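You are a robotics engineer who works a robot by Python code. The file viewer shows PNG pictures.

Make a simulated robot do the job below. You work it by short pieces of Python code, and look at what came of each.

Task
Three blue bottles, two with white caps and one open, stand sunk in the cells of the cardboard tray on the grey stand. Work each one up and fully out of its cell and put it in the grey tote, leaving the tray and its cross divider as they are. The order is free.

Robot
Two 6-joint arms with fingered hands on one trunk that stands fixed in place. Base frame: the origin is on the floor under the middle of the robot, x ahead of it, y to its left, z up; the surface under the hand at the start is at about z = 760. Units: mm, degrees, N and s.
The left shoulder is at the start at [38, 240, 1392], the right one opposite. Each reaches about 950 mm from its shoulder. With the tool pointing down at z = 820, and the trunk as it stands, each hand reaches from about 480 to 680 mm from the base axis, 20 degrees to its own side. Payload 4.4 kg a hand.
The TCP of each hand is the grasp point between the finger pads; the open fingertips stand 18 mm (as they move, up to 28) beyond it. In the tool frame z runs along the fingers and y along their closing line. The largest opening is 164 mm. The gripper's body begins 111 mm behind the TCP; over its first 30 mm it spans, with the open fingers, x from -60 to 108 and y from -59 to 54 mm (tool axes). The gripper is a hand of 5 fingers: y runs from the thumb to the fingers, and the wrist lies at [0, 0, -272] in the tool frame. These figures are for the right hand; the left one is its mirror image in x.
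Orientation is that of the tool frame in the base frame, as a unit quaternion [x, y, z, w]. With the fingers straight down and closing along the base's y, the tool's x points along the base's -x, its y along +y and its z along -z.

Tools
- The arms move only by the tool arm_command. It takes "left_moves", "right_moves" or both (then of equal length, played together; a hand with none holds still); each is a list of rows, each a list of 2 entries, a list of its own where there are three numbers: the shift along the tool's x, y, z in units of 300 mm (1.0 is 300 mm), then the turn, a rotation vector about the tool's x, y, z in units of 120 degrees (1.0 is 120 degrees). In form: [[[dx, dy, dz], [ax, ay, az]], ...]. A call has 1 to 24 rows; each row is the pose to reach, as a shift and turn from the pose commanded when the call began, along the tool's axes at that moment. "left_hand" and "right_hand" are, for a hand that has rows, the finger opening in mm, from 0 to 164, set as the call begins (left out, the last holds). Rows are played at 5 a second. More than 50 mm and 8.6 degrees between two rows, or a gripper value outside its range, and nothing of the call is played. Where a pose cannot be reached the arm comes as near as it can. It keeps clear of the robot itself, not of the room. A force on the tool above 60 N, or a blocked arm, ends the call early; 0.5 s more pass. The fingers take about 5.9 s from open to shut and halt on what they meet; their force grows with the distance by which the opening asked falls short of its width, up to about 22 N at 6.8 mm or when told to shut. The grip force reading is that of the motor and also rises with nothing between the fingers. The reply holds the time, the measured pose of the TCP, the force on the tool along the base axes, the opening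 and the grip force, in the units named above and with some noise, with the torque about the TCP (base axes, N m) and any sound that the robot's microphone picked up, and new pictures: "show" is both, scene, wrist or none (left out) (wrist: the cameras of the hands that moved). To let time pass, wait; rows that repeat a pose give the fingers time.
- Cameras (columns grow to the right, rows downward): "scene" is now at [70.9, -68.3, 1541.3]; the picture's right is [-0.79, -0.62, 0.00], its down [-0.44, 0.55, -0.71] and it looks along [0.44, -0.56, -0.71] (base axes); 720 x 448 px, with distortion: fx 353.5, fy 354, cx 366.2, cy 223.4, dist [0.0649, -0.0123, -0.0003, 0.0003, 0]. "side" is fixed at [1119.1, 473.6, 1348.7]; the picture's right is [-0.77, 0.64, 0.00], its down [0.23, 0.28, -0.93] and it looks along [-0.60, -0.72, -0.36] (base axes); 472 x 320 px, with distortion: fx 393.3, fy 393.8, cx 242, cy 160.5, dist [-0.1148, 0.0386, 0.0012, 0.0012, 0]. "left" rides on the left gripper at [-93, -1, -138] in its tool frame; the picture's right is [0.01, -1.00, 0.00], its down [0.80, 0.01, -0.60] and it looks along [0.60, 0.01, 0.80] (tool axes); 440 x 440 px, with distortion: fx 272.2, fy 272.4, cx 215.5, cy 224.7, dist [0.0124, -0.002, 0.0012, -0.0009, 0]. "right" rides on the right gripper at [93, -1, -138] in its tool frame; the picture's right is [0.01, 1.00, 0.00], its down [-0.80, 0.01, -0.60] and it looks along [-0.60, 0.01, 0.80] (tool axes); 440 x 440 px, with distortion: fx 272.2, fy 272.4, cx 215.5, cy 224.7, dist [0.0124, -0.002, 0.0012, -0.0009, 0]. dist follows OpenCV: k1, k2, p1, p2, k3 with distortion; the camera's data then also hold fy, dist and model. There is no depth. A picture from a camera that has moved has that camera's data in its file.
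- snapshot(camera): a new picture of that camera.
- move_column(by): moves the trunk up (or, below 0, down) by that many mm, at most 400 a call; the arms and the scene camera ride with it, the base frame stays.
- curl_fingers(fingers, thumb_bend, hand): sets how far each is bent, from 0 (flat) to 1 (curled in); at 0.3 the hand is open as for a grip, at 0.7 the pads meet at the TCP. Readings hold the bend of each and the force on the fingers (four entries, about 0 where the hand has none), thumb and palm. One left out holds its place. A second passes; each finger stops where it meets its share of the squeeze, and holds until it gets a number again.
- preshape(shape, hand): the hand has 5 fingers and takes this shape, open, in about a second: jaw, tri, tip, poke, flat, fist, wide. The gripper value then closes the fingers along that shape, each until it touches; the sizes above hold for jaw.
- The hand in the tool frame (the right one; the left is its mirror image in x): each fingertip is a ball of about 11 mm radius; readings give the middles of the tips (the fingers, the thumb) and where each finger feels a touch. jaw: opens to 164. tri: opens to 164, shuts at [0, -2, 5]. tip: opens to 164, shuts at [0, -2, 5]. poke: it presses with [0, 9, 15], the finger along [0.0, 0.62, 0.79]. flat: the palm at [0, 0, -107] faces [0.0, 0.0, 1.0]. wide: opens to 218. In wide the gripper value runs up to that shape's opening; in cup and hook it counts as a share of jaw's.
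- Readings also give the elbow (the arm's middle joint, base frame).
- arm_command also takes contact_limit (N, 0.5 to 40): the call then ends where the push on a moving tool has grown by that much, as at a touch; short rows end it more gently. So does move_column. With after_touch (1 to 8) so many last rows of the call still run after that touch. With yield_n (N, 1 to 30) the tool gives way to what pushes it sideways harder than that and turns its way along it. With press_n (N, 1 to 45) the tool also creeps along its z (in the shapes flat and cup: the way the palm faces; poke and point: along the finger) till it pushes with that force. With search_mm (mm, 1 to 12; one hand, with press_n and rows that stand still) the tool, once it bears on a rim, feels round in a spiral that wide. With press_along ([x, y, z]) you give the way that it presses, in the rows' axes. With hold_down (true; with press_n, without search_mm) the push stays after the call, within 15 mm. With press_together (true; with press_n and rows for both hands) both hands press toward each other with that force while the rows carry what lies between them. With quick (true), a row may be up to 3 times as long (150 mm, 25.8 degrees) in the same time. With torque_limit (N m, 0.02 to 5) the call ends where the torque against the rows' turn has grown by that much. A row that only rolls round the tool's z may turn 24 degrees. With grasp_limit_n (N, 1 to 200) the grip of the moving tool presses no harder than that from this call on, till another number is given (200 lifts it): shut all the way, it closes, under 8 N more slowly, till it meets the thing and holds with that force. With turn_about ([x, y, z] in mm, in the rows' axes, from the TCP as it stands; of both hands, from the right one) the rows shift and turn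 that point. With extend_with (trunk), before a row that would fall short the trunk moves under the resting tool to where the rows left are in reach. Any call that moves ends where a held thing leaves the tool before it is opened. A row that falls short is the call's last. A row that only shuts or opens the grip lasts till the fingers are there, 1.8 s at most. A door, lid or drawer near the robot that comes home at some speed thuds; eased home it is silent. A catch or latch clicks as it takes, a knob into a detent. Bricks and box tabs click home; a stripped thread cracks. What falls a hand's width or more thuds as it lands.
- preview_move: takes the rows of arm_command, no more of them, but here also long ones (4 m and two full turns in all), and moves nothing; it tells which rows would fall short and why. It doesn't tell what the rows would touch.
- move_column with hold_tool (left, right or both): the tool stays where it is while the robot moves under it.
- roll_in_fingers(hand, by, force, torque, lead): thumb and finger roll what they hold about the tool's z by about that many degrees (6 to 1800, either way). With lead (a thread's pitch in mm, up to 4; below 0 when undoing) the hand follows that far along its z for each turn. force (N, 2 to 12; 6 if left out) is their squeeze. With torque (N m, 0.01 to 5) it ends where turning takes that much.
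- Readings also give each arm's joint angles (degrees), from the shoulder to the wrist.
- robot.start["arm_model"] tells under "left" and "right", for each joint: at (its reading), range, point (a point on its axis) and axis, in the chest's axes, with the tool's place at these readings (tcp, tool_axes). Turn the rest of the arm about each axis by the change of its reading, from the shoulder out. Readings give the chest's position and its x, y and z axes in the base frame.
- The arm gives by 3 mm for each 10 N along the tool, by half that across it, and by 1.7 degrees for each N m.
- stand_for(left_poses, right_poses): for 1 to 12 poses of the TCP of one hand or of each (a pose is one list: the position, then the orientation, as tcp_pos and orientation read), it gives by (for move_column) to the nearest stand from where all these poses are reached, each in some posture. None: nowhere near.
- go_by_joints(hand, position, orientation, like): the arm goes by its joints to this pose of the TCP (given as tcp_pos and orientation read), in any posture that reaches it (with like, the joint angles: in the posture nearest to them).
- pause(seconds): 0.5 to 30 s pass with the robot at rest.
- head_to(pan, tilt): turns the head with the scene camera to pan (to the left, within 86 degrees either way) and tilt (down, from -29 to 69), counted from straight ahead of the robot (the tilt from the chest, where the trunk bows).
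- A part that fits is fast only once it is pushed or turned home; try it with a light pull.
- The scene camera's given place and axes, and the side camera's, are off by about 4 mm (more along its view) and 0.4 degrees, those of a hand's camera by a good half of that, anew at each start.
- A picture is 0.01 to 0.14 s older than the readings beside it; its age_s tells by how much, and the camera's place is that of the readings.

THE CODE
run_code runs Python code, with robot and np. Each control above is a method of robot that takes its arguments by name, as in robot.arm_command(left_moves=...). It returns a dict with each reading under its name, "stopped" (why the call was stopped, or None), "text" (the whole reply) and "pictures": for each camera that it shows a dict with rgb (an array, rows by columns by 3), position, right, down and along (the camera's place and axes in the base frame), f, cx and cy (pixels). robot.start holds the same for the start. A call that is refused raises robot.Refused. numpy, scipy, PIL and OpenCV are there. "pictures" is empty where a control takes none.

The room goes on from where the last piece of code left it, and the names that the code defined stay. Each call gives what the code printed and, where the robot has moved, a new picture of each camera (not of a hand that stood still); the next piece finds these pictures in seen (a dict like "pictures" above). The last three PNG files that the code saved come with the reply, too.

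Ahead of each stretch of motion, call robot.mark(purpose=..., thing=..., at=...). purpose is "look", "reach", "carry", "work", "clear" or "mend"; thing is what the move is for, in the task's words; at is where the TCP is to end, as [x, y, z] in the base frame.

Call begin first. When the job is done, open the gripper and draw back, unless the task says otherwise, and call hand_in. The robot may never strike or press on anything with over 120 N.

Request:
begin()

```text
The code runs in /workdir/runs/start0.
clock: 0.0
left_tcp_pos: [652.3, 242.4, 1016.6]
left_orientation: [-0.001, 1.0, 0.001, -0.001]
left_wrist_force: [-0.5, 0.3, 0.4]
left_ft_torque: [-0.01, 0.0, 0.01]
left_grip_width: 164.1
left_grasp_force: 0.1
left_shape: jaw
left_bend: [0.3, 0.3]
left_finger forces: [0.1, 0.1, 0.0, 0.1, 0.0, 0.0]
left_fingertips: [[-43.3, 93.5, 5.5], [-14.4, 93.4, 6.6], [13.9, 93.3, 5.9], [43.7, 92.9, 6.3], [-0.2, -97.2, 3.0]]
left_joint angles: [51.8, 14.5, 0.0, 61.3, 16.7, -111.3, 98.5]
left_elbow: [333.7, 280.9, 1204.1]
right_tcp_pos: [361.7, -501.9, 1116.1]
right_orientation: [0.0, 1.0, 0.001, -0.001]
right_wrist_force: [0.3, 0.7, -0.3]
right_ft_torque: [0.01, -0.04, -0.03]
right_grip_width: 163.8
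right_grasp_force: 0.1
right_shape: jaw
right_bend: [0.3, 0.3]
right_finger forces: [0.0, 0.1, 0.1, 0.0, 0.0, 0.0]
right_fingertips: [[42.3, 93.0, 6.8], [14.2, 92.8, 6.9], [-14.0, 92.5, 6.8], [-42.7, 93.6, 7.7], [-0.1, -95.4, 3.9]]
right_joint angles: [-6.4, 100.4, 0.0, 114.0, 97.0, -79.9, -67.9]
right_elbow: [45.6, -592.1, 1445.6]
trunk travel left (down, up): [-636.0, 106.0]
chest position: [7.2, -3.3, 1383.3]
chest axes: [[1.0, 0.0004, -0.0082], [-0.0004, 1.0, 0.0022], [0.0082, -0.0022, 1.0]]
head pan, tilt: [-51.9, 44.6]
at 0 s; pictures: scene, right, left, side
```

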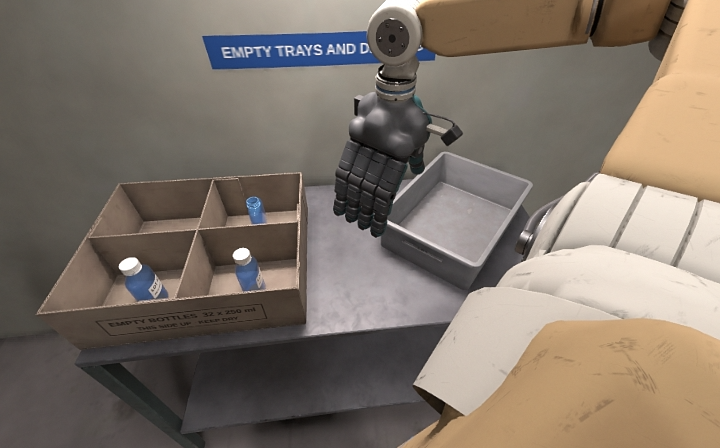

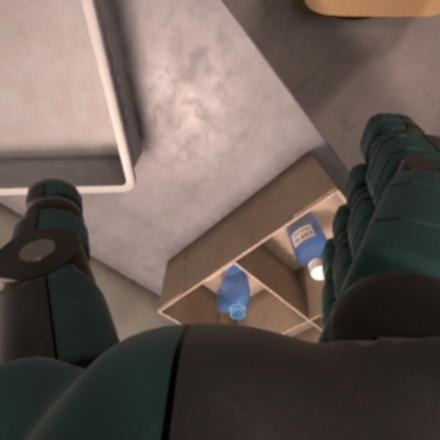

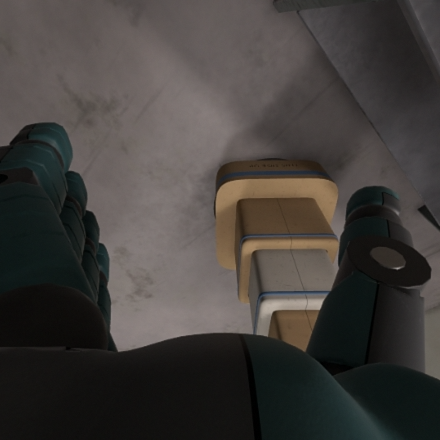

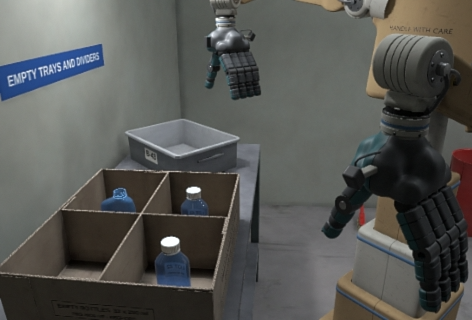

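```python
import cv2, json
from PIL import Image
S=robot.start
print(S.keys())
for k,p in S['pictures'].items():
    print(k,{a:b for a,b in p.items() if a!='rgb'})
print(S['arm_model'])
def save(img,name,box=None,s=3):
    im=Image.fromarray(np.asarray(img).astype(np.uint8))
    if box: im=im.crop(box)
    im=im.resize((int(im.width*s),int(im.height*s)),Image.BICUBIC); im.save(name)
P0=S['pictures']
save(P0['scene']['rgb'],'a.png',(20,150,340,370),4)
save(P0['side']['rgb'],'b.png',(0,100,280,320),4)
save(P0['right']['rgb'],'c.png',None,2.5)
```

```text
dict_keys(['stopped', 'text', 'clock', 'left_tcp_pos', 'left_orientation', 'left_wrist_force', 'left_ft_torque', 'left_grip_width', 'left_grasp_force', 'left_shape', 'left_bend', 'left_finger forces', 'left_fingertips', 'left_joint angles', 'left_elbow', 'right_tcp_pos', 'right_orientation', 'right_wrist_force', 'right_ft_torque', 'right_grip_width', 'right_grasp_force', 'right_shape', 'right_bend', 'right_finger forces', 'right_fingertips', 'right_joint angles', 'right_elbow', 'trunk travel left (down, up)', 'chest position', 'chest axes', 'head pan, tilt', 'pictures', 'arm_model'])
scene {'position': array([  70.9,  -68.3, 1541.3]), 'right': array([-0.7864, -0.6177,  0.0032]), 'down': array([-0.4378,  0.5536, -0.7084]), 'along': array([ 0.4358, -0.5585, -0.7058]), 'f': 353.5, 'cx': 366.2, 'cy': 223.4, 'fy': 354.0, 'dist': array([ 0.0649, -0.0123, -0.0003,  0.0003,  0.    ]), 'model': 'radial', 'age_s': 0.037}
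right {'position': array([ 268.5, -503.1, 1254.4]), 'right': array([-0.0133,  0.9999,  0.0031]), 'down': array([0.8029, 0.0089, 0.5959]), 'along': array([ 0.5959,  0.0105, -0.803 ]), 'f': 272.2, 'cx': 215.5, 'cy': 224.7, 'fy': 272.4, 'dist': array([ 0.0124, -0.002 ,  0.0012, -0.0009,  0.    ]), 'model': 'radial', 'age_s': 0.049}
left {'position': array([ 746.2,  239.5, 1154.2]), 'right': array([-1.180e-02, -9.999e-01, -4.000e-04]), 'down': array([-0.799 ,  0.0092,  0.6012]), 'along': array([-0.6012,  0.0074, -0.7991]), 'f': 272.2, 'cx': 215.5, 'cy': 224.7, 'fy': 272.4, 'dist': array([ 0.0124, -0.002 ,  0.0012, -0.0009,  0.    ]), 'model': 'radial', 'age_s': 0.026}
side {'position': array([1119.1,  473.6, 1348.7]), 'right': array([-0.7693,  0.6389,  0.    ]), 'down': array([ 0.2307,  0.2778, -0.9325]), 'along': array([-0.5958, -0.7173, -0.3611]), 'f': 393.3, 'cx': 242.0, 'cy': 160.5, 'fy': 393.8, 'dist': array([-0.1148,  0.0386,  0.0012,  0.0012,  0.    ]), 'model': 'radial', 'age_s': 0.022}
{'left': {'at': [51.81, 14.51, 0.0, 61.34, 16.72, -111.26, 98.51], 'range': [[-66.0, 170.0], [-23.0, 147.0], [0.0, 0.0], [2.0, 144.0], [-164.0, 164.0], [-115.0, 115.0], [-172.0, 172.0]], 'point': [[11.9, 173.5, 0.7], [28.5, 243.1, 8.4], [112.2, 257.6, -55.2], [326.3, 284.3, -180.3], [434.4, 277.1, -168.5], [637.9, 246.7, -85.3], [638.6, 246.5, -140.3]], 'axis': [[0.0017, -0.956, -0.2934], [0.6139, -0.2306, 0.755], [0.0, 0.0, 0.0], [-0.0352, -0.9634, -0.2656], [-0.9169, 0.1369, -0.3749], [-0.1481, -0.989, 0.0012], [-0.0129, 0.0031, 0.9999]], 'slides': [False, False, False, False, False, False, False], 'tcp': [641.4, 245.8, -357.3], 'tool_axes': [[-0.9999, 0.0001, -0.0129], [0.0002, 1.0, -0.0031], [0.0129, -0.0031, -0.9999]]}, 'right': {'at': [-6.42, 100.38, 0.0, 114.03, 96.96, -79.92,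 -67.91], 'range': [[-66.0, 170.0], [-23.0, 147.0], [0.0, 0.0], [2.0, 144.0], [-164.0, 164.0], [-115.0, 115.0], [-172.0, 172.0]], 'point': [[11.9, -167.3, 1.5], [9.5, -239.2, 1.8], [8.0, -343.5, 21.2], [35.1, -587.9, 63.4], [142.6, -577.3, 49.8], [345.5, -495.2, 12.9], [346.1, -495.4, -42.1]], 'axis': [[-0.0018, -0.9547, 0.2977], [-0.9943, 0.0333, 0.1009], [0.0, 0.0, 0.0], [0.1053, 0.1805, 0.9779], [0.914, 0.3699, -0.1667], [0.3762, -0.9265, 0.0065], [0.0104, -0.0028, -0.9999]], 'slides': [False, False, False, False, False, False, False], 'tcp': [348.3, -496.0, -259.1], 'tool_axes': [[-0.9999, -0.0002, -0.0104], [-0.0002, 1.0, -0.0028], [0.0104, -0.0028, -0.9999]]}}
at 0 s; pictures: a.png, b.png, c.png
```

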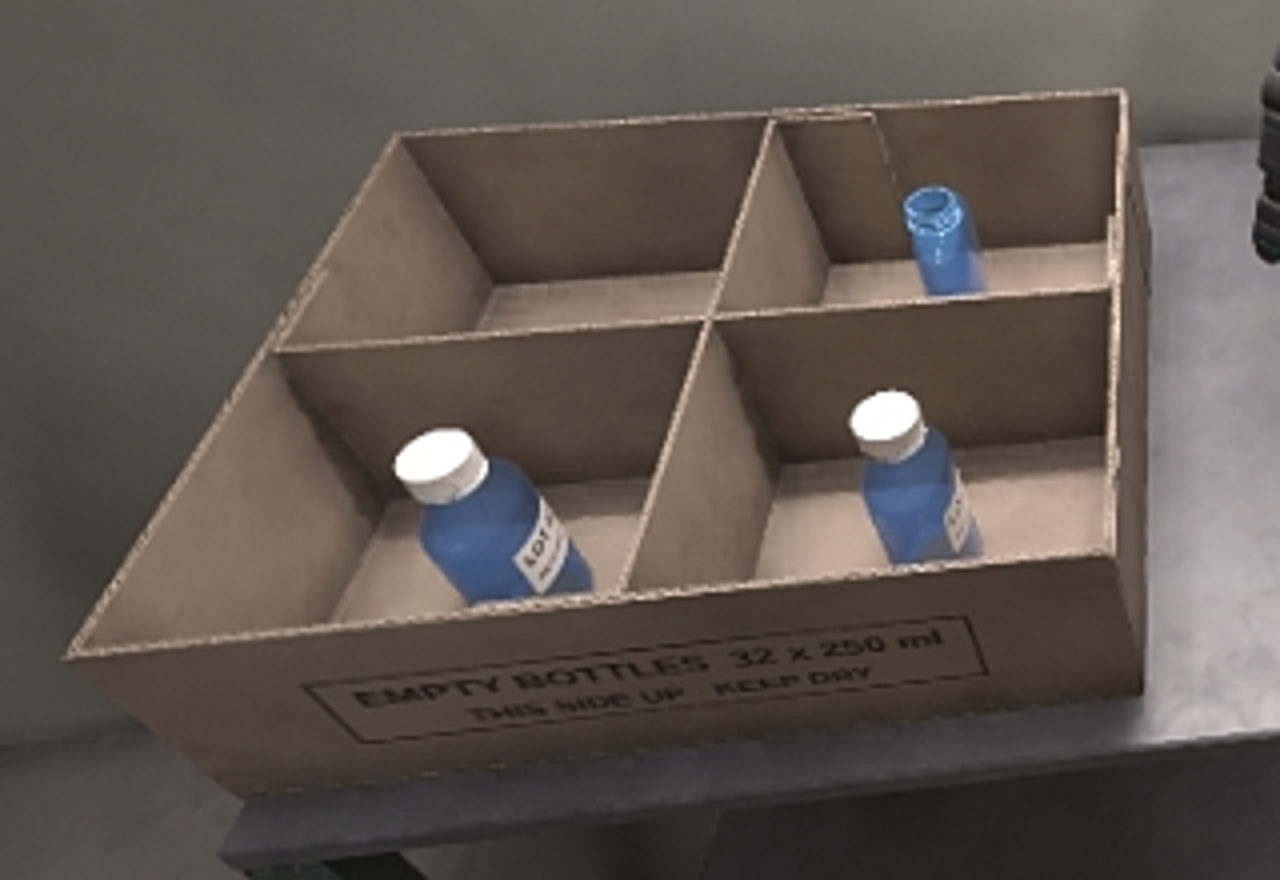

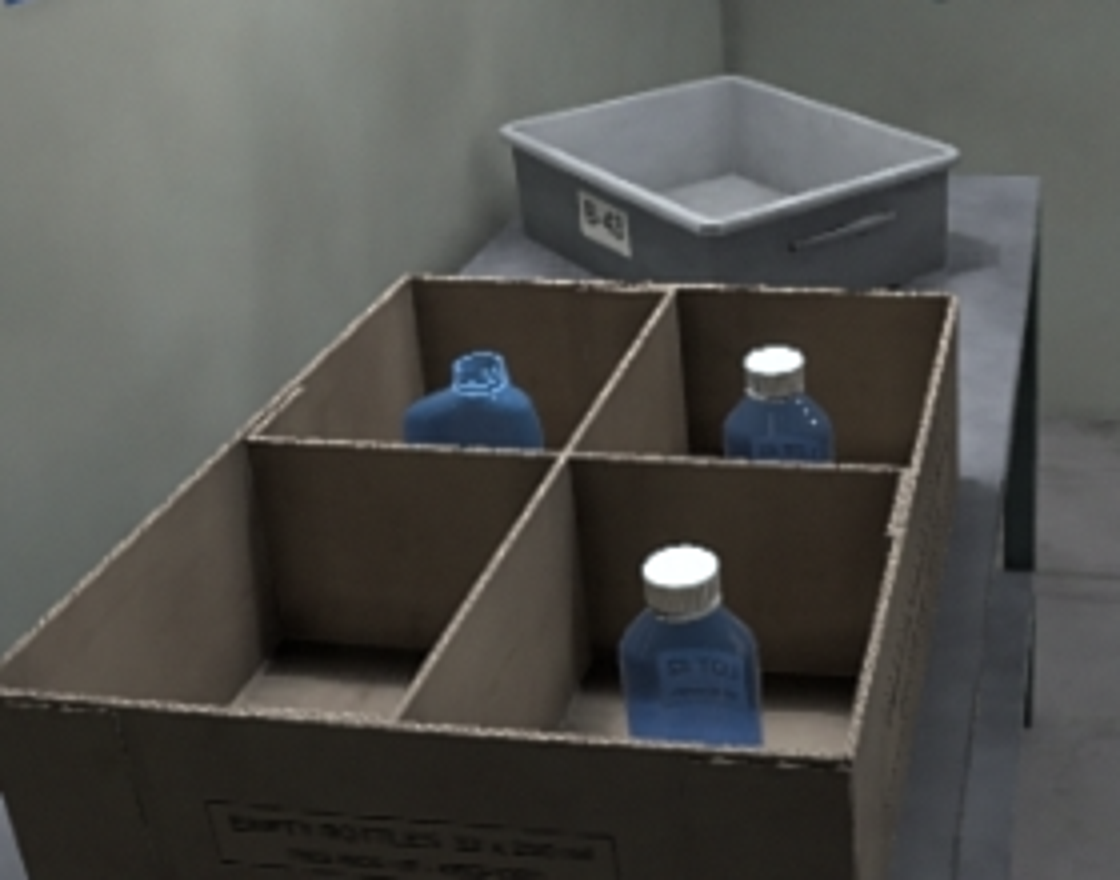

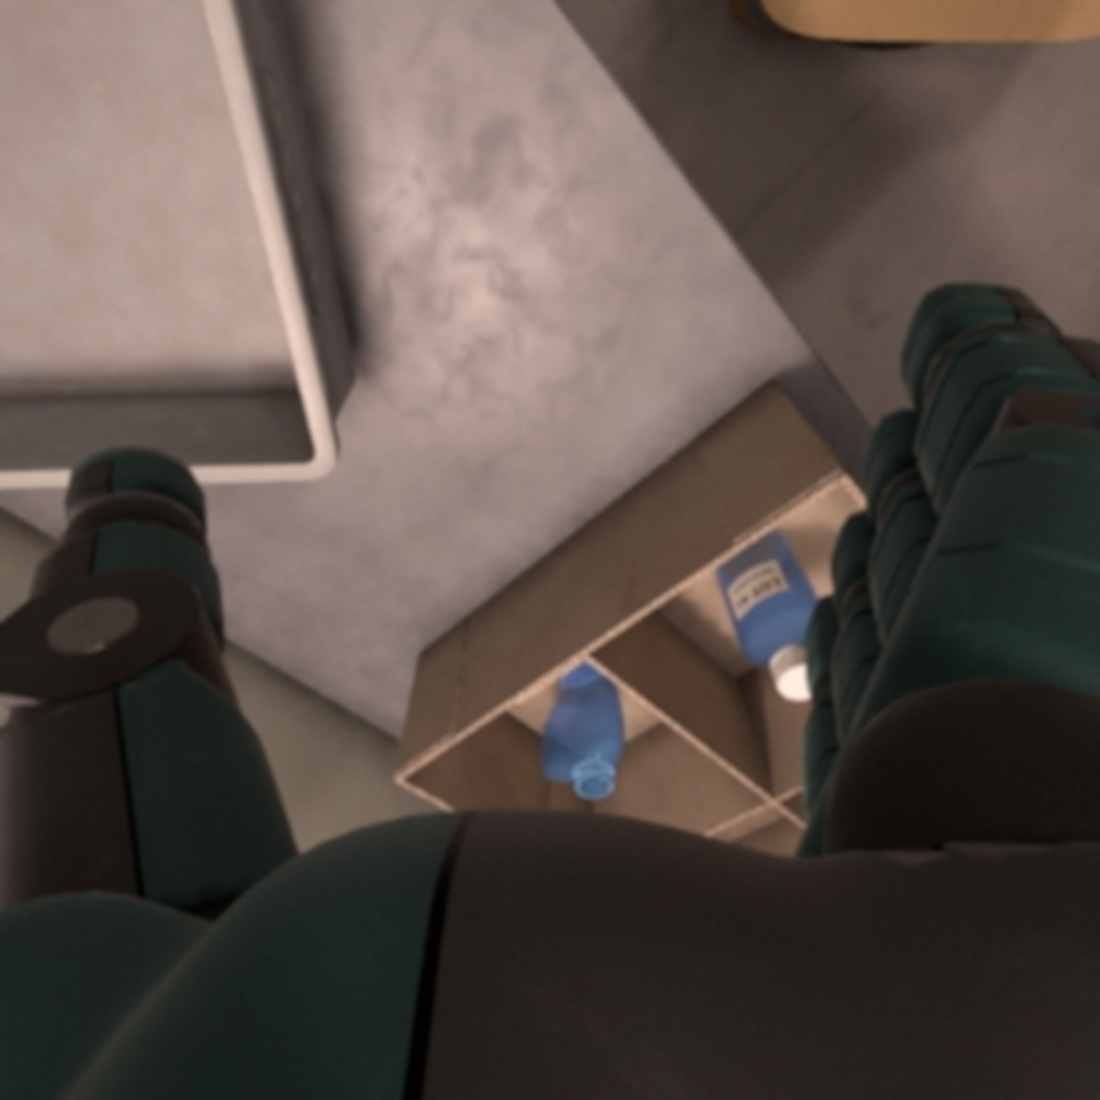

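```python
def ray(p,uv):
    K=np.array([[p['f'],0,p['cx']],[0,p['fy'],p['cy']],[0,0,1.]])
    n=cv2.undistortPoints(np.array([[uv]],float),K,np.array(p['dist'],float))[0,0]
    d=n[0]*p['right']+n[1]*p['down']+p['along']
    return np.array(p['position'],float),d/np.linalg.norm(d)
def proj(p,X):
    X=np.atleast_2d(X)-p['position']
    c=np.stack([X@p['right'],X@p['down'],X@p['along']],1)
    K=np.array([[p['f'],0,p['cx']],[0,p['fy'],p['cy']],[0,0,1.]])
    return cv2.projectPoints(c,np.zeros(3),np.zeros(3),K,np.array(p['dist'],float))[0][:,0]
def tri(obs):
    A=np.zeros((3,3));b=np.zeros(3);rs=[ray(p,uv) for p,uv in obs]
    for o,d in rs:
        M=np.eye(3)-np.outer(d,d);A+=M;b+=M@o
    X=np.linalg.solve(A,b)
    return X,[round(float(np.linalg.norm(np.cross(X-o,d))),1) for o,d in rs]
def onz(p,uv,z):
    o,d=ray(p,uv);return o+d*(z-o[2])/d[2]
np.set_printoptions(precision=1,suppress=True)
sc=lambda x,y:(P0['scene'],(20+(x+.5)/4-.5,150+(y+.5)/4-.5))
sd=lambda x,y:(P0['side'],((x+.5)/4-.5,100+(y+.5)/4-.5))
rt=lambda x,y:(P0['right'],((x+.5)/2.5-.5,(y+.5)/2.5-.5))
pts={'farR':[sc(1124,92),sd(410,277),rt(397,778)],
'nearR':[sc(1112,552),sd(955,296),rt(843,475)],
'nearL':[sc(70,655),sd(852,765)],
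'centre':[sc(709,319),sd(565,455),rt(773,803)],
'midR':[sc(1115,287),sd(674,288),rt(585,655)],
'midnear':[sc(624,592),sd(908,470)],
'midL':[sc(277,351),sd(398,718)],
'midfar':[sc(773,119),sd(252,437)],
'A':[sc(436,455),sd(681,566)],
'B':[sc(886,415),sd(774,358),rt(796,683)],
'C':[sc(932,201),sd(479,360),rt(594,785)]}
W={}
for k,o in pts.items():
    W[k],e=tri(o);print(k,W[k],e, tri(o[:2])[0])
print('farL',onz(*sc(395,135),W['centre'][2]))
for q in [sc(1143,692),sc(243,797),rt(775,380),rt(420,652)]: print(onz(*q,760))
save(P0['scene']['rgb'],'a.png',(360,130,560,310),5)
```

```text
farR [ 753.2 -618.3  904.3] [4.1, 3.8, 4.0] [ 753.4 -623.6  902.5]
nearR [ 461.4 -326.9  906.7] [3.2, 4.9, 3.5] [ 461.8 -330.1  904.2]
nearL [814.7  25.  902.6] [2.6, 2.6] [814.7  25.  902.6]
centre [ 784.4 -295.8  903.7] [3.0, 2.8, 2.9] [ 784.8 -298.7  901.6]
midR [ 609.2 -469.5  905.3] [4.2, 5.1, 4.4] [ 609.4 -474.6  902.9]
midnear [ 640.8 -156.7  903.5] [0.5, 0.5] [ 640.8 -156.7  903.5]
midL [ 955.2 -127.2  901. ] [0.5, 0.5] [ 955.2 -127.2  901. ]
midfar [ 925.8 -442.8  901. ] [1.1, 1.1] [ 925.8 -442.8  901. ]
A [ 797.1 -143.1  909.5] [0.4, 0.4] [ 797.1 -143.1  909.5]
B [ 627.9 -312.6  912.1] [2.6, 2.4, 0.4] [ 627.8 -312.8  911.8]
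C [ 768.6 -453.   901. ] [3.2, 4.7, 4.6] [ 769.7 -457.5  899.7]
farL [1103.3 -268.5  903.7]
[ 458.5 -326.6  760. ]
[809.6  22.8 760. ]
[ 461.9 -321.1  760. ]
[ 748.1 -614.7  760. ]
at 0 s; pictures: a.png
```

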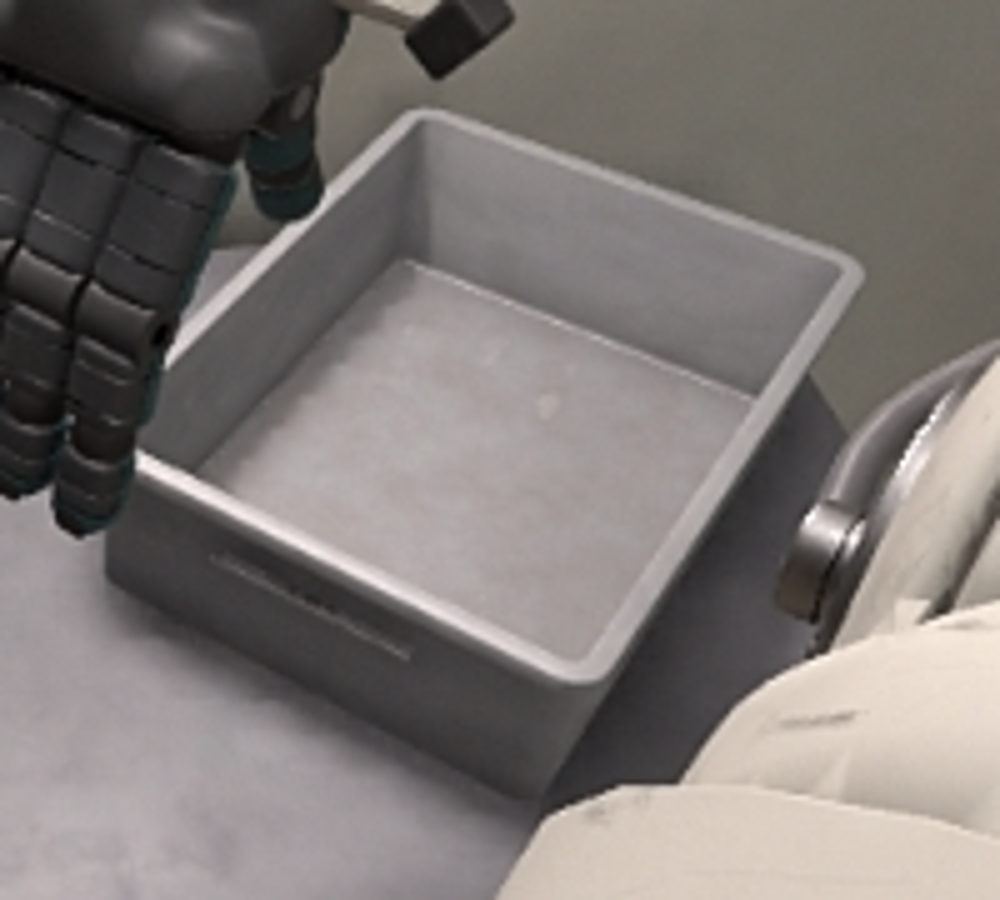

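```python
s2=lambda x,y:(P0['scene'],(360+(x+.5)/5-.5,130+(y+.5)/5-.5))
T={'far1':[s2(422,112),sd(505,130)],'far2':[s2(858,268),sd(730,77)],'near2':[s2(585,678),sd(955,152)],'near1':[sd(712,228),rt(328,470)]}
for k,o in T.items(): print(k,*tri(o))
print(onz(*s2(408,260),763),onz(*s2(530,805),760),onz(*s2(106,578),760))
# average several snapshots to lower noise
def avg(cam,n=6):
    L=[robot.snapshot(camera=cam) for i in range(n)]
    ps=[l['pictures'][cam] for l in L]
    p=dict(ps[-1]);p['rgb']=np.mean([q['rgb'] for q in ps],0);print(L[-1].get('clock'));return p
def sheet(items,name):
    ims=[]
    for img,box,s in items:
        im=Image.fromarray(np.asarray(img).astype(np.uint8)).crop(box);ims.append(im.resize((int(im.width*s),int(im.height*s)),Image.BICUBIC))
    o=Image.new('RGB',(sum(i.width for i in ims),max(i.height for i in ims)));x=0
    for i in ims:o.paste(i,(x,0));x+=i.width
    o.save(name)
a=P0['scene']['rgb'];b=P0['side']['rgb'];c=P0['right']['rgb']
sheet([(a,(112,250,176,310),8),(a,(216,240,280,300),8),(a,(224,180,288,240),8)],'a.png')
sheet([(b,(140,230,204,294),8),(b,(162,170,226,234),8),(b,(88,170,152,234),8)],'b.png')
sheet([(c,(275,205,345,290),9),(c,(200,250,270,335),9)],'c.png')
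for k in 'ABC':
    print(k,[round(((W[k]-P0[n]['position'])@P0[n]['along'])/P0[n]['f'],2) for n in ('scene','side','right')])
```

```text
far1 [  494.5 -1036.1   868.4] [3.9, 3.9]
far2 [  206.8 -1051.6   869.3] [6.7, 6.7]
near2 [ 193.5 -655.6  874.4] [6.3, 6.3]
near1 [ 482.5 -634.8  873.6] [3.0, 3.0]
[  472.8 -1012.2   763. ] [ 195.6 -652.2  760. ] [ 463.4 -641.7  760. ]
A [np.float64(2.27), np.float64(2.02), np.float64(2.19)]
B [np.float64(2.33), np.float64(2.58), np.float64(1.8)]
C [np.float64(2.75), np.float64(2.63), np.float64(2.14)]
at 0 s; pictures: a.png, b.png, c.png
```

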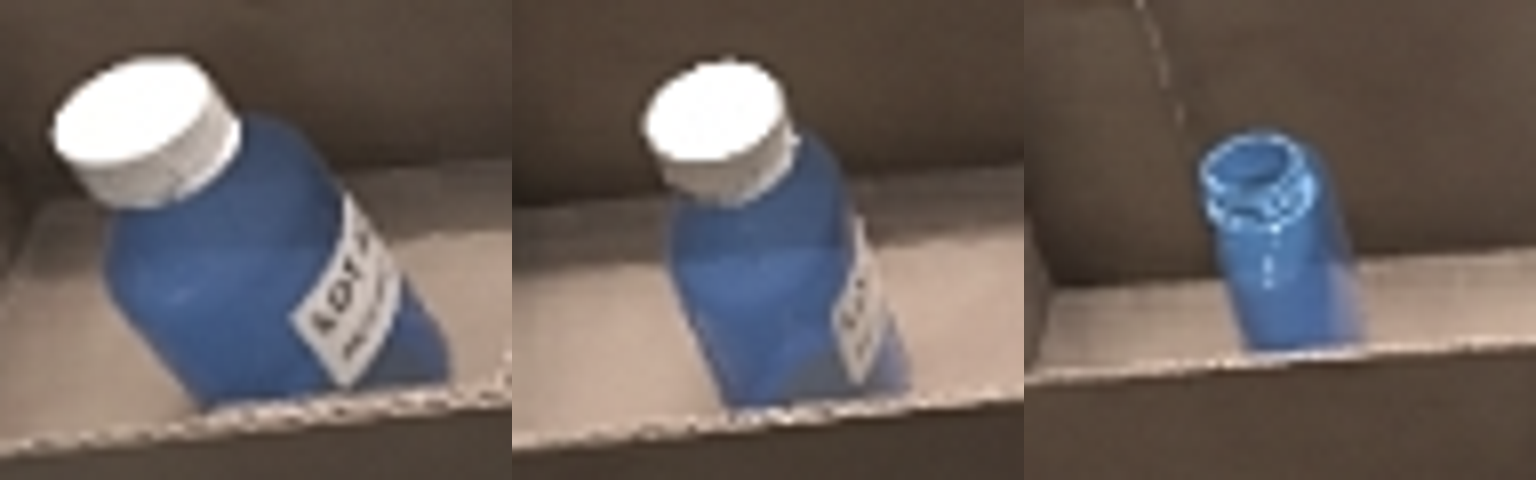

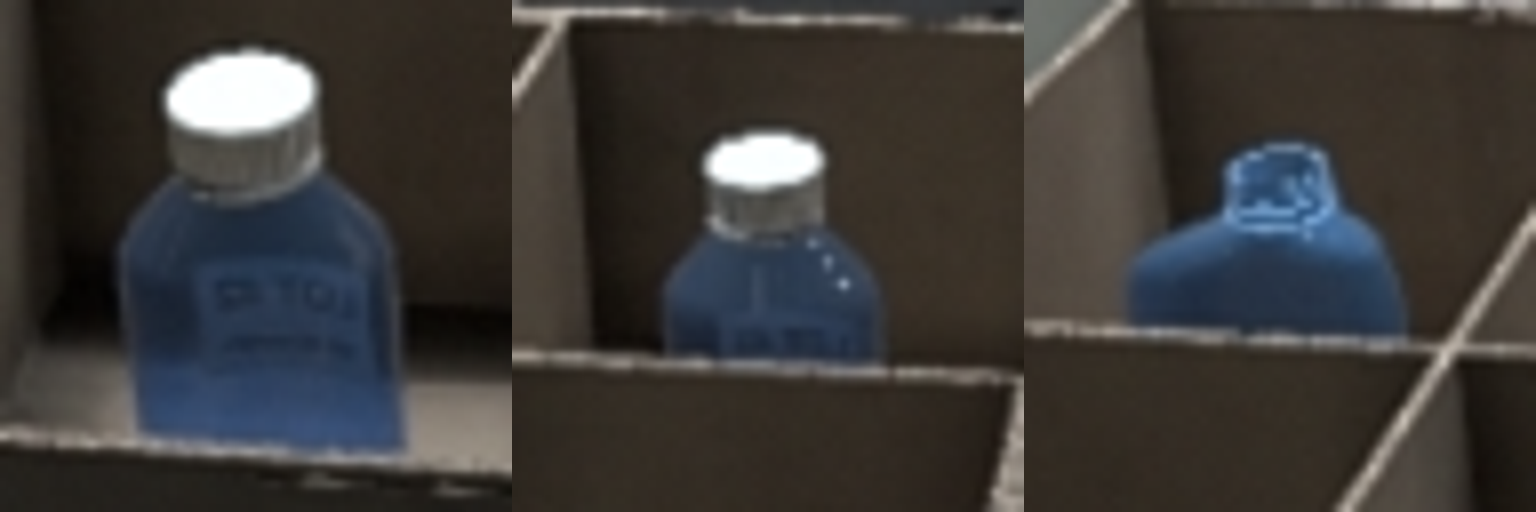

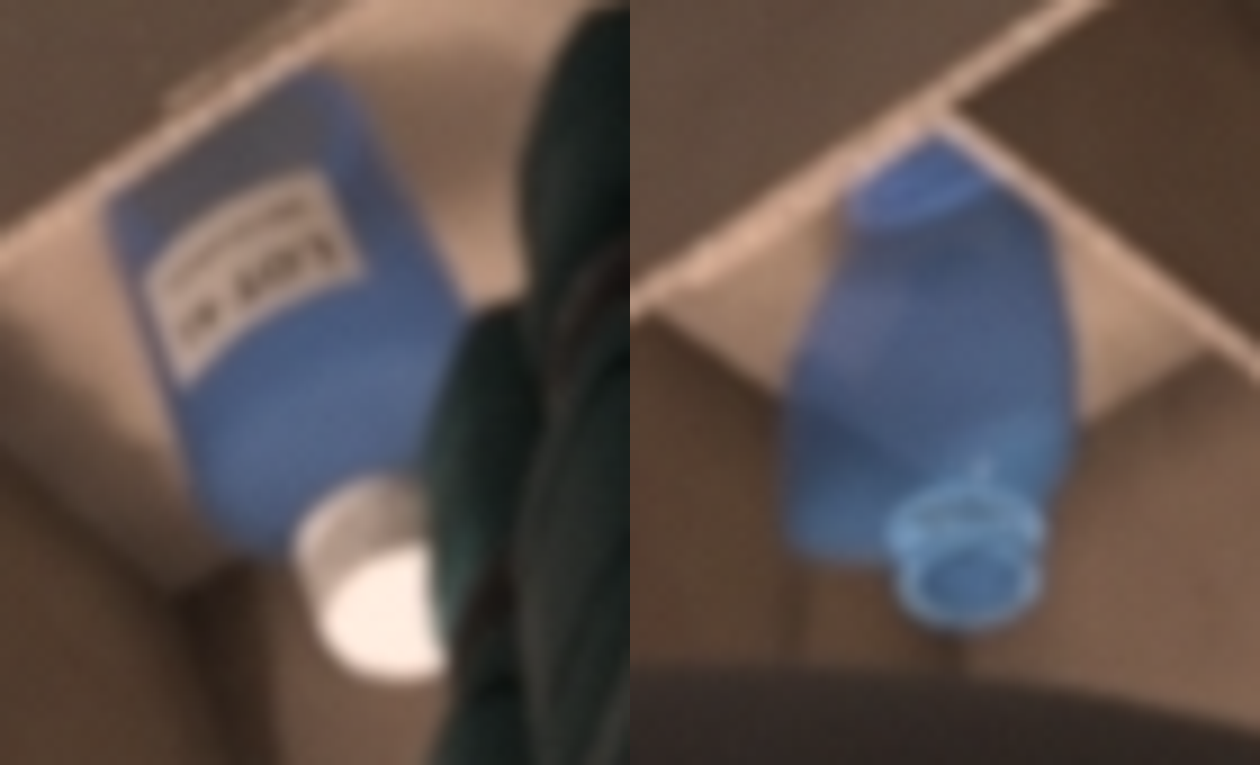

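```python
from scipy.spatial.transform import Rotation as Ro, Slerp
from scipy.optimize import least_squares
def Rt(az,tilt):
    # fingers down, leaning outward (toward azimuth az) by tilt; closing line level
    return Ro.from_euler('z',az,degrees=True)*Ro.from_euler('y',-tilt,degrees=True)*Ro.from_quat([0,1,0,0])
M=S['arm_model']['right']
def fk(q):
    R=np.eye(3);t=np.zeros(3);pp=[]
    for i in range(7):
        a=np.array(M['axis'][i]);p=np.array(M['point'][i]);pp.append(R@p+t)
        Ri=Ro.from_rotvec(a*np.radians(q[i]-M['at'][i])).as_matrix()
        t=R@(p-Ri@p)+t;R=R@Ri
    return R@np.array(M['tcp'])+t,R@np.array(M['tool_axes']).T,pp
CA=np.array(S['chest axes']).T;CP=np.array(S['chest position'])
idx=[0,1,3,4,5,6];lo=np.array(M['range'])[idx,0];hi=np.array(M['range'])[idx,1]
def ik(p,R,dz=0,q0=None):
    q0=np.array(M['at'] if q0 is None else q0,float)
    def full(x):
        q=np.zeros(7);q[idx]=x;return q
    def f(x):
        a,b,_=fk(full(x));return np.r_[CA@a+CP+[0,0,dz]-p,200*Ro.from_matrix(CA@b@R.as_matrix().T).as_rotvec()]
    r=least_squares(f,np.clip(q0[idx],lo+.01,hi-.01),bounds=(lo,hi));q=full(r.x)
    return q,np.linalg.norm(r.fun),CA@fk(q)[2][3]+CP+[0,0,dz]
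for dz in (0,-120,-170,-220):
    print('dz',dz)
    for n,p,az,t in [('B',[628,-313,915],-45,0),('B',[628,-313,915],-20,0),('A',[792,-144,912],7,20),('A',[792,-144,912],7,25),('Aup',[792,-144,1080],7,25),('C',[766,-450,870],-45,25),('C',[766,-450,870],-45,30),('Cup',[766,-450,1040],-45,30),('tB',[275,-740,915],-80,0),('tA',[290,-880,912],-60,25),('tC',[390,-790,870],-80,28)]:
        q,e,el=ik(np.array(p,float),Rt(az,t),dz);print(' ',n,az,t,q,round(e,1),el)
```

```text
dz 0
  B -45 0 [ 43.9  18.2   0.   54.9  18.1 -98.4 -42.9] 0.0 [ 300.7 -315.5 1168. ]
  B -20 0 [ 43.9  18.2   0.   54.9  18.1 -98.4 -67.9] 0.0 [ 300.7 -315.5 1168. ]
  A 7 20 [ 68.    4.9   0.   10.1  12.  -52.3 -88.3] 15.0 [ 370.7 -196.6 1277.7]
  A 7 25 [ 67.3   4.8   0.   10.1  11.7 -49.1 -88.2] 2.8 [ 369.1 -196.8 1273.5]
  Aup 7 25 [ 63.6   7.9   0.   46.9  11.  -82.8 -84.4] 0.0 [ 364.2 -221.9 1255.9]
  C -45 25 [ 58.9  20.5   0.   10.1   1.9 -46.9 -45.8] 24.0 [ 355.4 -305.2 1250.5]
  C -45 30 [ 58.3  19.3   0.   10.1  -4.1 -44.5 -41.1] 16.1 [ 354.  -298.8 1244.9]
  Cup -45 30 [ 55.9  24.2   0.   43.9   1.1 -78.8 -46.9] 0.0 [ 344.5 -331.7 1241.8]
  tB -80 0 [-12.   73.9   0.   69.1  79.4 -73.6 -34.6] 0.0 [   4.4 -582.9 1284.8]
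  tA -60 25 [-12.4  71.7   0.   58.7  67.2 -48.4 -58.2] 0.0 [   0.4 -578.7 1272.1]
  tC -80 28 [  5.4  54.9   0.   63.5  29.8 -67.1 -22.6] 0.0 [  77.9 -530.6 1184.9]
dz -120
  B -45 0 [  48.5   22.2    0.    66.3   22.6 -114.2  -39.3] 0.0 [ 319.1 -332.2 1078.9]
  B -20 0 [  48.5   22.2    0.    66.3   22.6 -114.2  -64.3] 0.0 [ 319.1 -332.1 1078.9]
  A 7 20 [ 69.5   7.4   0.   28.   12.3 -74.8 -86.3] 0.0 [ 376.2 -208.6 1170.1]
  A 7 25 [ 61.5   6.7   0.   42.9  10.1 -76.7 -85. ] 0.0 [ 357.8 -218.9 1122.4]
  Aup 7 25 [ 72.9  11.2   0.   48.6  14.3 -93.8 -83.3] 0.0 [ 384.6 -224.7 1196.2]
  C -45 25 [ 62.3  23.9   0.   23.6   4.  -68.6 -48.6] 0.0 [ 363.3 -318.6 1157. ]
  C -45 30 [ 55.3  22.6   0.   36.8  -0.2 -71.2 -45.6] 0.0 [ 343.5 -323.5 1115.3]
  Cup -45 30 [ 62.6  28.    0.   50.2   3.4 -91.8 -49.7] 0.0 [ 360.5 -341.8 1167.7]
  tB -80 0 [-29.8  99.5   0.   77.1 108.3 -64.9 -33.6] 0.0 [  12.1 -593.2 1316.7]
  tA -60 25 [-30.4  94.    0.   69.7  90.3 -43.9 -52.4] 0.0 [  -5.6 -595.8 1287.8]
  tC -80 28 [  1.1  69.4   0.   77.8  42.9 -77.2 -17.3] 0.0 [  54.2 -573.4 1140.3]
dz -170
  B -45 0 [  51.5   25.1    0.    66.5   27.4 -115.   -38.3] 20.8 [ 328.6 -344.2 1050.3]
  B -20 0 [  51.5   25.1    0.    66.4   27.4 -115.   -63.3] 20.8 [ 328.7 -344.2 1050.3]
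  A 7 20 [ 70.7   8.5   0.   34.1  12.9 -82.1 -85.5] 0.0 [ 379.3 -212.9 1128.9]
  A 7 25 [ 63.7   7.9   0.   47.   11.1 -83.  -84.4] 0.0 [ 364.5 -222.  1086.6]
  Aup 7 25 [ 78.2  12.7   0.   46.1  15.8 -96.6 -83.3] 0.0 [ 391.4 -223.5 1181.4]
  C -45 25 [ 61.3  25.5   0.   33.9   5.1 -78.  -49.2] 0.0 [ 359.5 -329.4 1104.5]
  C -45 30 [ 55.9  24.2   0.   43.9   1.1 -78.8 -46.9] 0.0 [ 344.5 -331.7 1071.8]
  Cup -45 30 [ 67.   29.5   0.   49.6   3.8 -95.6 -51.1] 0.0 [ 368.8 -341.9 1146.2]
  tB -80 0 [-38.  110.8   0.   73.4 124.3 -64.4 -40.1] 10.1 [  44.4 -578.9 1321.4]
  tA -60 25 [-48.7 110.8   0.   68.  120.1 -35.2 -62. ] 6.3 [  40.7 -580.1 1317.4]
  tC -80 28 [  0.   76.2   0.   81.1  49.5 -79.4 -15.5] 0.0 [  50. -586. 1130.]
dz -220
  B -45 0 [  53.    28.9    0.    68.9   34.1 -115.   -36.4] 42.2 [ 331.2 -362.6 1017.6]
  B -20 0 [  53.1   28.9    0.    68.9   34.1 -115.   -61.4] 42.2 [ 331.3 -362.6 1017.6]
  A 7 20 [ 73.7   9.8   0.   36.4  13.9 -87.4 -85. ] 0.0 [ 384.7 -214.8 1098.8]
  A 7 25 [ 67.    9.2   0.   49.   12.4 -88.2 -83.9] 0.0 [ 373.  -223.9 1057.8]
  Aup 7 25 [ 84.5  14.2   0.   41.2  17.  -98.1 -83.7] 0.0 [ 394.9 -220.2 1173.2]
  C -45 25 [ 62.9  27.    0.   38.7   5.9 -84.5 -50. ] 0.0 [ 362.3 -335.4 1067.3]
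  C -45 30 [ 58.   25.9   0.   48.    2.2 -84.9 -48. ] 0.0 [ 349.7 -337.5 1036.7]
  Cup -45 30 [ 72.3  30.7   0.   47.    3.8 -98.3 -52.6] 0.0 [ 376.4 -339.3 1130.2]
  tB -80 0 [-30.6 110.8   0.   68.7 122.4 -75.5 -40.7] 20.8 [  46.6 -577.9 1274.7]
  tA -60 25 [-41.  110.8   0.   61.6 120.4 -48.  -66.2] 21.2 [  43.7 -579.1 1270.5]
  tC -80 28 [ -0.8  83.4   0.   83.1  56.5 -80.6 -14.4] 0.0 [  47.8 -594.  1123.1]
at 0 s; pictures: none, as the robot has not moved
```

```python
for dz in (-60,-90):
    print('dz',dz)
    for n,p,az,t in [('A',[792,-144,912],7,24),('A',[792,-144,912],7,28),('C',[766,-450,870],-45,30),('Cn',[763,-452,902],-16,25),('Cn',[763,-452,902],-30,25)]:
        q,e,el=ik(np.array(p,float),Rt(az,t),dz);print(' ',n,az,t,q,round(e,1),el)
for dz,t,z in ((0,0,1050),(-90,25,1050),(-90,30,1010)):
    print(dz,t,z)
    for xy in ((400,-640),(280,-740),(400,-740),(280,-850),(400,-850),(290,-930),(390,-930)):
        out=[]
        for az in (-60,-88):
            q,e,el=ik(np.array([*xy,z],float),Rt(az,t),dz,[10,50,0,60,30,-70,-30]);q2,e2,_=ik(np.array([*xy,z-140],float),Rt(az,t),dz,[10,50,0,60,30,-70,-30])
            out.append(f'az{az} {q[[0,1,3]]} e{e:.0f} low {q2[[0,1,3]]} e{e2:.0f}')
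        print('  ',xy,*out)
```

```text
dz -60
  A 7 24 [ 62.7   5.7   0.   30.5  10.1 -66.5 -86.2] 0.0 [ 359.9 -210.9 1188.1]
  A 7 28 [ 56.7   5.1   0.   40.9   8.2 -67.  -85.5] 0.0 [ 342.6 -217.6 1154.2]
  C -45 30 [ 60.5  20.8   0.   16.1  -2.4 -55.7 -43.6] 0.0 [ 360.  -303.8 1200.3]
  Cn -16 25 [ 53.   27.9   0.   34.4  20.2 -65.6 -82.3] 0.0 [ 331.9 -357.1 1174.6]
  Cn -30 25 [ 55.4  25.5   0.   31.4  11.7 -66.2 -65.4] 0.0 [ 341.9 -339.9 1181.8]
dz -90
  A 7 24 [ 62.3   6.3   0.   36.5  10.1 -72.1 -85.6] 0.0 [ 359.4 -214.8 1156.3]
  A 7 28 [ 57.    5.7   0.   45.4   8.5 -71.9 -85.1] 0.0 [ 344.1 -220.3 1126.4]
  C -45 30 [ 56.3  21.7   0.   30.   -1.1 -65.3 -44.7] 0.0 [ 346.9 -316.5 1148.3]
  Cn -16 25 [ 52.6  29.    0.   39.9  20.5 -70.7 -81.3] 0.0 [ 329.6 -363.9 1145.5]
  Cn -30 25 [ 54.8  26.6   0.   37.5  12.2 -71.7 -65. ] 0.0 [ 339.1 -346.8 1151. ]
0 0 1050
   (400, -640) az-60 [ 7.8 75.2 82.5] e0 low [ 7.7 59.  72.6] e0 az-88 [ 7.8 75.2 82.5] e0 low [ 7.7 59.  72.6] e0
   (280, -740) az-60 [-32.  103.   76.8] e0 low [-10.3  72.6  67.8] e0 az-88 [-32.  103.   76.8] e0 low [-10.3  72.6  67.8] e0
   (400, -740) az-60 [18.4 72.7 57.5] e0 low [20.3 60.  43.3] e0 az-88 [18.4 72.7 57.5] e0 low [20.3 60.  43.4] e0
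   (280, -850) az-60 [10.5 80.6 38.3] e0 low [26.5 66.4  9.9] e4 az-88 [10.5 80.6 38.3] e0 low [26.5 66.4  9.9] e4
   (400, -850) az-60 [48.1 69.3  9.9] e18 low [36.7 61.3 10. ] e36 az-88 [48.1 69.3  9.9] e18 low [36.7 61.3 10. ] e36
   (290, -930) az-60 [34.3 77.   9.8] e33 low [24.7 67.6  9.9] e50 az-88 [34.3 77.   9.8] e33 low [24.7 67.6  9.9] e50
   (390, -930) az-60 [43.6 71.9  9.9] e58 low [32.9 63.6 10. ] e76 az-88 [43.6 71.9  9.9] e58 low [32.9 63.6 10. ] e76
-90 25 1050
   (400, -640) az-60 [-16.9 110.6 107.8] e7 low [ -8.1  72.1 105.1] e0 az-88 [  9.3  79.8 103.9] e0 low [ 4.3 60.7 98.9] e0
   (280, -740) az-60 [-25.3 110.7  87.8] e74 low [-50.9 110.6  98.5] e17 az-88 [-24.1 110.6  92.9] e43 low [-31.7  95.1  99.1] e0
   (400, -740) az-60 [-22.7 110.7  90.4] e5 low [-7.5 76.2 87.9] e0 az-88 [ 7.8 83.6 87.3] e0 low [ 5.4 66.6 82.3] e0
   (280, -850) az-60 [-37.1 110.8  63.2] e41 low [-35.8  93.9  77. ] e0 az-88 [-32.3 110.8  71.7] e19 low [-18.7  84.7  75.4] e0
   (400, -850) az-60 [ 1.4 89.5 66.8] e0 low [ 3.9 73.  61.2] e0 az-88 [19.  78.7 61.4] e0 low [16.  66.6 54.8] e0
   (290, -930) az-60 [-32.4 104.4  55.7] e0 low [-9.2 80.1 50.4] e0 az-88 [-4.2 92.2 54.7] e0 low [ 2.4 75.6 48.1] e0
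   (390, -930) az-60 [23.8 80.7 38.3] e0 low [25.5 69.1 25.3] e0 az-88 [39.8 74.1 28.9] e0 low [41.8 64.7  9.9] e4
-90 30 1010
   (400, -640) az-60 [-17.5 101.  113. ] e0 low [ -9.1  62.5 105.2] e0 az-88 [  7.8  70.9 106.1] e0 low [ 3.5 52.  97.7] e0
   (280, -740) az-60 [-33.5 110.6 100. ] e68 low [-43.9  94.2 102.1] e0 az-88 [-31.3 110.6 100.8] e31 low [-23.5  78.5  99.4] e0
   (400, -740) az-60 [-24.  104.6  96.2] e0 low [-8.6 69.  88.9] e0 az-88 [ 5.5 77.6 90.6] e0 low [ 4.7 59.7 82.1] e0
   (280, -850) az-60 [-43.7 110.8  71.7] e41 low [-31.4  84.4  78.8] e0 az-88 [-38.5 110.7  79.8] e13 low [-16.3  76.6  76.6] e0
   (400, -850) az-60 [-6.1 88.2 72.7] e0 low [ 0.6 68.7 63.5] e0 az-88 [13.3 75.8 66.7] e0 low [13.8 61.9 56.1] e0
   (290, -930) az-60 [-39.8 103.9  62.7] e0 low [-11.9  75.8  53.5] e0 az-88 [-10.4  90.1  61.5] e0 low [ 0.3 71.1 50.8] e0
   (390, -930) az-60 [10.4 80.6 48.6] e0 low [17.  66.5 32.7] e0 az-88 [27.2 72.8 40.6] e0 low [38.8 61.  10. ] e1
at 0 s; pictures: none, as the robot has not moved
```

```python
cmd={'p':np.array(S['right_tcp_pos'],float),'R':Ro.from_quat([0,1,0,0])}
def rep(r):
    print({k:r[k] for k in r if k in('stopped','clock','chest position') or (k.startswith('right_') and k not in('right_shape',))})
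    ex=[l for l in r['text'].split('\n') if not l.startswith(('left_','right_','clock','chest','head','trunk'))]
    if ex: print(ex)
def plan(wps,R1=None,vmax=42,n=None,rad=60,rspan=(0,1)):
    pts=[cmd['p']]+[np.array(w,float) for w in wps];R0=cmd['R'];R1=R0 if R1 is None else R1
    D=[pts[0]]
    for a,b,c in zip(pts,pts[1:],pts[2:]):
        la,lc=np.linalg.norm(a-b),np.linalg.norm(c-b)
        p=b+(a-b)/la*min(rad,la/2);q=b+(c-b)/lc*min(rad,lc/2)
        D+=[(1-t)**2*p+2*t*(1-t)*b+t*t*q for t in np.linspace(0,1,15)]
    D=np.array(D+[pts[-1]]);s=np.r_[0,np.cumsum(np.linalg.norm(np.diff(D,axis=0),axis=1)+1e-9)]
    rv=(R0.inv()*R1).as_rotvec();ang=np.degrees(np.linalg.norm(rv))
    if n is None: n=int(min(24,max(3,np.ceil(s[-1]*1.3/vmax),np.ceil(ang*1.3/7.5/(rspan[1]-rspan[0])))))
    t=(np.arange(n)+.5)/n;v=np.minimum(1,np.minimum(t,1-t)/.22);f=np.cumsum(v)/v.sum()
    rows=[];ps=[]
    for x in f:
        p=np.array([np.interp(x*s[-1],s,D[:,i]) for i in range(3)]);g=np.clip((x-rspan[0])/(rspan[1]-rspan[0]),0,1)
        rows.append([(R0.inv().apply(p-pts[0])/300).tolist(),(np.degrees(rv)*g/120).tolist()]);ps.append((p,R0*Ro.from_rotvec(rv*g)))
    return rows,ps
def go(wps,R1=None,hand=None,pk={},**kw):
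    global last
    rows,ps=plan(wps,R1,**pk)
    if hand is not None: kw['right_hand']=hand
    r=last=robot.arm_command(right_moves=rows,**kw)
    if r['stopped']: cmd['p']=np.array(r['right_tcp_pos'],float);cmd['R']=Ro.from_quat(r['right_orientation'])
    else: cmd['p'],cmd['R']=ps[-1]
    rep(r);print('cmd',cmd['p'],'rot err',np.degrees((Ro.from_quat(r['right_orientation'])*cmd['R'].inv()).as_rotvec()));return r
wp=[[590,-340,1040],[627,-312,975]]
rows,ps=plan(wp,Rt(-45,0),n=15)
pv=robot.preview_move(right_moves=rows);print(pv['text'])
print(max(ik(p,R)[1] for p,R in ps))
if max(ik(p,R)[1] for p,R in ps)<1:
    robot.mark(purpose='reach',thing='near blue bottle with white cap',at=[627,-312,912])
    go(wp,Rt(-45,0),hand=72,pk=dict(n=15))
```

```text
right hand would fall short: row 5, 6, 7, 8, 9, 10, 11, 12, 13, 14, 15 (row 5: joint 5 at its end (1 is at the shoulder); short by 12.0 mm and 1.0 degrees; another posture of the arm reaches the last pose; with extend_with the robot looks for a place from which the rows are in reach)
right fingertips at the last pose, as now bent (base frame): [[657.0, -215.0, 970.0], [677.0, -235.0, 970.0], [697.0, -255.0, 970.0], [718.0, -275.0, 970.0], [554.0, -379.0, 973.0]]
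25.8415573536461
at 0 s; pictures: scene, side
```

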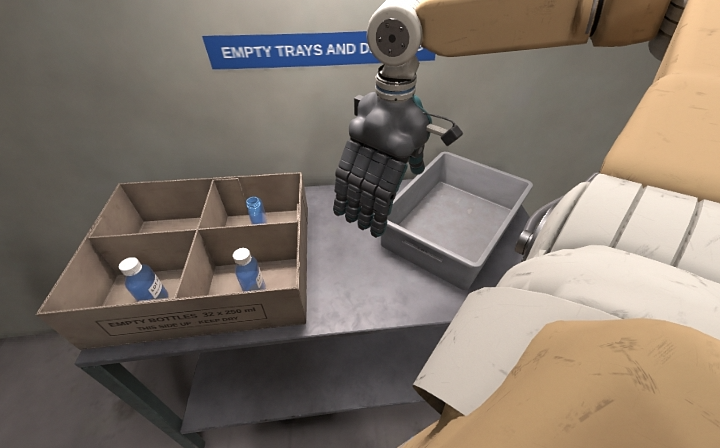

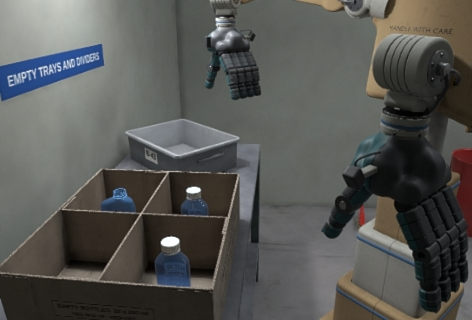

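```python
def check(ps,dz=0,q0=None):
    Q=[];E=[]
    for p,R in ps:
        q0,e,_=ik(p,R,dz,q0);Q.append(q0);E.append(e)
    Q=np.array(Q);print('   err',round(max(E),1),'min',Q.min(0),'max',Q.max(0),'step',np.abs(np.diff(Q,axis=0)).max(0));return q0
def simul(seq,dz=0,q0=None):
    keep=dict(cmd)
    for wp,R in seq:
        rows,ps=plan(wp,R);q0=check(ps,dz,q0);cmd['p'],cmd['R']=ps[-1]
    cmd.update(keep)
for az,t in ((-45,10),(-45,15),(-30,15),(-30,20)):
    print(az,t)
    simul([([[590,-340,1020],[627,-312,975]],Rt(az,t)),([[627,-312,912]],None),([[627,-312,1085]],None),([[480,-600,1075],[290,-780,1030],[290,-780,920]],Rt(-88,t))])
```

```text
-45 10
   err 16.0 min [   1.5   16.4    0.    73.9    9.7 -115.   -66.3] max [ 39.7  88.5   0.  112.4  89.  -91.7 -40.1] step [ 6.8 12.   0.   7.2 10.1  9.2  4.5]
   err 0.0 min [  37.3   14.3    0.    67.4    7.6 -103.5  -40.9] max [ 38.8  15.7   0.   72.2   9.  -97.1 -40.4] step [1.  0.8 0.  2.6 0.8 3.5 0.3]
   err 18.7 min [  37.7   14.7    0.    69.     8.  -115.   -40.7] max [ 45.5  21.6   0.   80.2  16.9 -99.2 -38. ] step [2.3 2.  0.  3.7 3.1 5.1 0.8]
   err 21.1 min [ -19.6   22.2    0.    69.3   17.4 -115.   -37.7] max [ 45.1  91.2   0.   90.4  85.8 -67.7 -19.6] step [7.4 6.2 0.  3.3 5.9 7.  2.4]
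-45 15
   err 13.2 min [   1.4   14.1    0.    78.4    3.7 -115.   -66.2] max [ 37.2  88.7   0.  112.4  89.  -91.4 -40.4] step [ 6.5 11.9  0.   6.5 11.1  8.9  4.7]
   err 0.0 min [  34.5   12.1    0.    72.     1.7 -102.1  -40.6] max [ 36.2  13.5   0.   76.8   3.1 -95.7 -40.5] step [1.1 0.8 0.  2.5 0.8 3.6 0. ]
   err 14.8 min [  35.    12.5    0.    73.6    2.1 -115.   -40.6] max [ 43.4  19.    0.   85.2   9.6 -97.8 -39.2] step [2.4 1.7 0.  3.7 2.2 5.2 0.5]
   err 18.1 min [ -24.5   19.5    0.    74.9   10.1 -115.   -39. ] max [ 43.   94.4   0.   94.8  82.2 -62.2 -14. ] step [8.4 7.6 0.  3.2 7.1 8.1 2.8]
-30 15
   err 7.7 min [   1.3   15.9    0.    81.3    8.3 -115.   -66.5] max [ 35.2  88.8   0.  112.4  89.1 -91.3 -54.5] step [ 6.4 11.6  0.   5.3 10.2  8.5  3.2]
   err 0.0 min [  32.5   13.7    0.    75.     6.  -100.4  -55.3] max [ 34.2  15.2   0.   79.6   7.5 -94.  -54.8] step [1.1 0.9 0.  2.5 0.9 3.6 0.3]
   err 6.7 min [  32.9   14.1    0.    76.6    6.4 -115.   -55.2] max [ 42.3  20.8   0.   87.6  14.4 -96.1 -52.2] step [2.8 1.6 0.  3.6 1.9 5.2 0.8]
   err 9.0 min [ -25.8   21.3    0.    74.9   14.9 -115.   -51.9] max [ 41.9  95.9   0.   95.9  83.4 -60.5 -16. ] step [8.3 8.2 0.  3.2 7.8 7.9 3.3]
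-30 20
   err 3.6 min [   1.2   14.     0.    86.     3.5 -115.   -66.5] max [ 32.1  89.    0.  112.6  89.2 -91.  -54.9] step [ 6.1 11.4  0.   4.8 10.2  8.   3.5]
   err 0.0 min [ 29.2  11.8   0.   79.6   1.3 -97.8 -55.2] max [ 31.1  13.3   0.   84.3   2.8 -91.3 -55. ] step [1.2 0.9 0.  2.5 0.9 3.7 0.1]
   err 0.0 min [  29.7   12.2    0.    81.2    1.7 -114.8  -55.2] max [ 40.2  18.7   0.   92.2   8.7 -93.4 -53.2] step [2.9 1.6 0.  3.6 1.8 5.3 0.6]
   err 2.6 min [ -30.4   19.1    0.    79.6    9.1 -115.   -52.9] max [ 39.9  99.6   0.  100.5  78.4 -55.7  -9.4] step [ 9.7 10.2  0.   3.1  8.8  9.5  3.9]
at 0 s; pictures: none, as the robot has not moved
```

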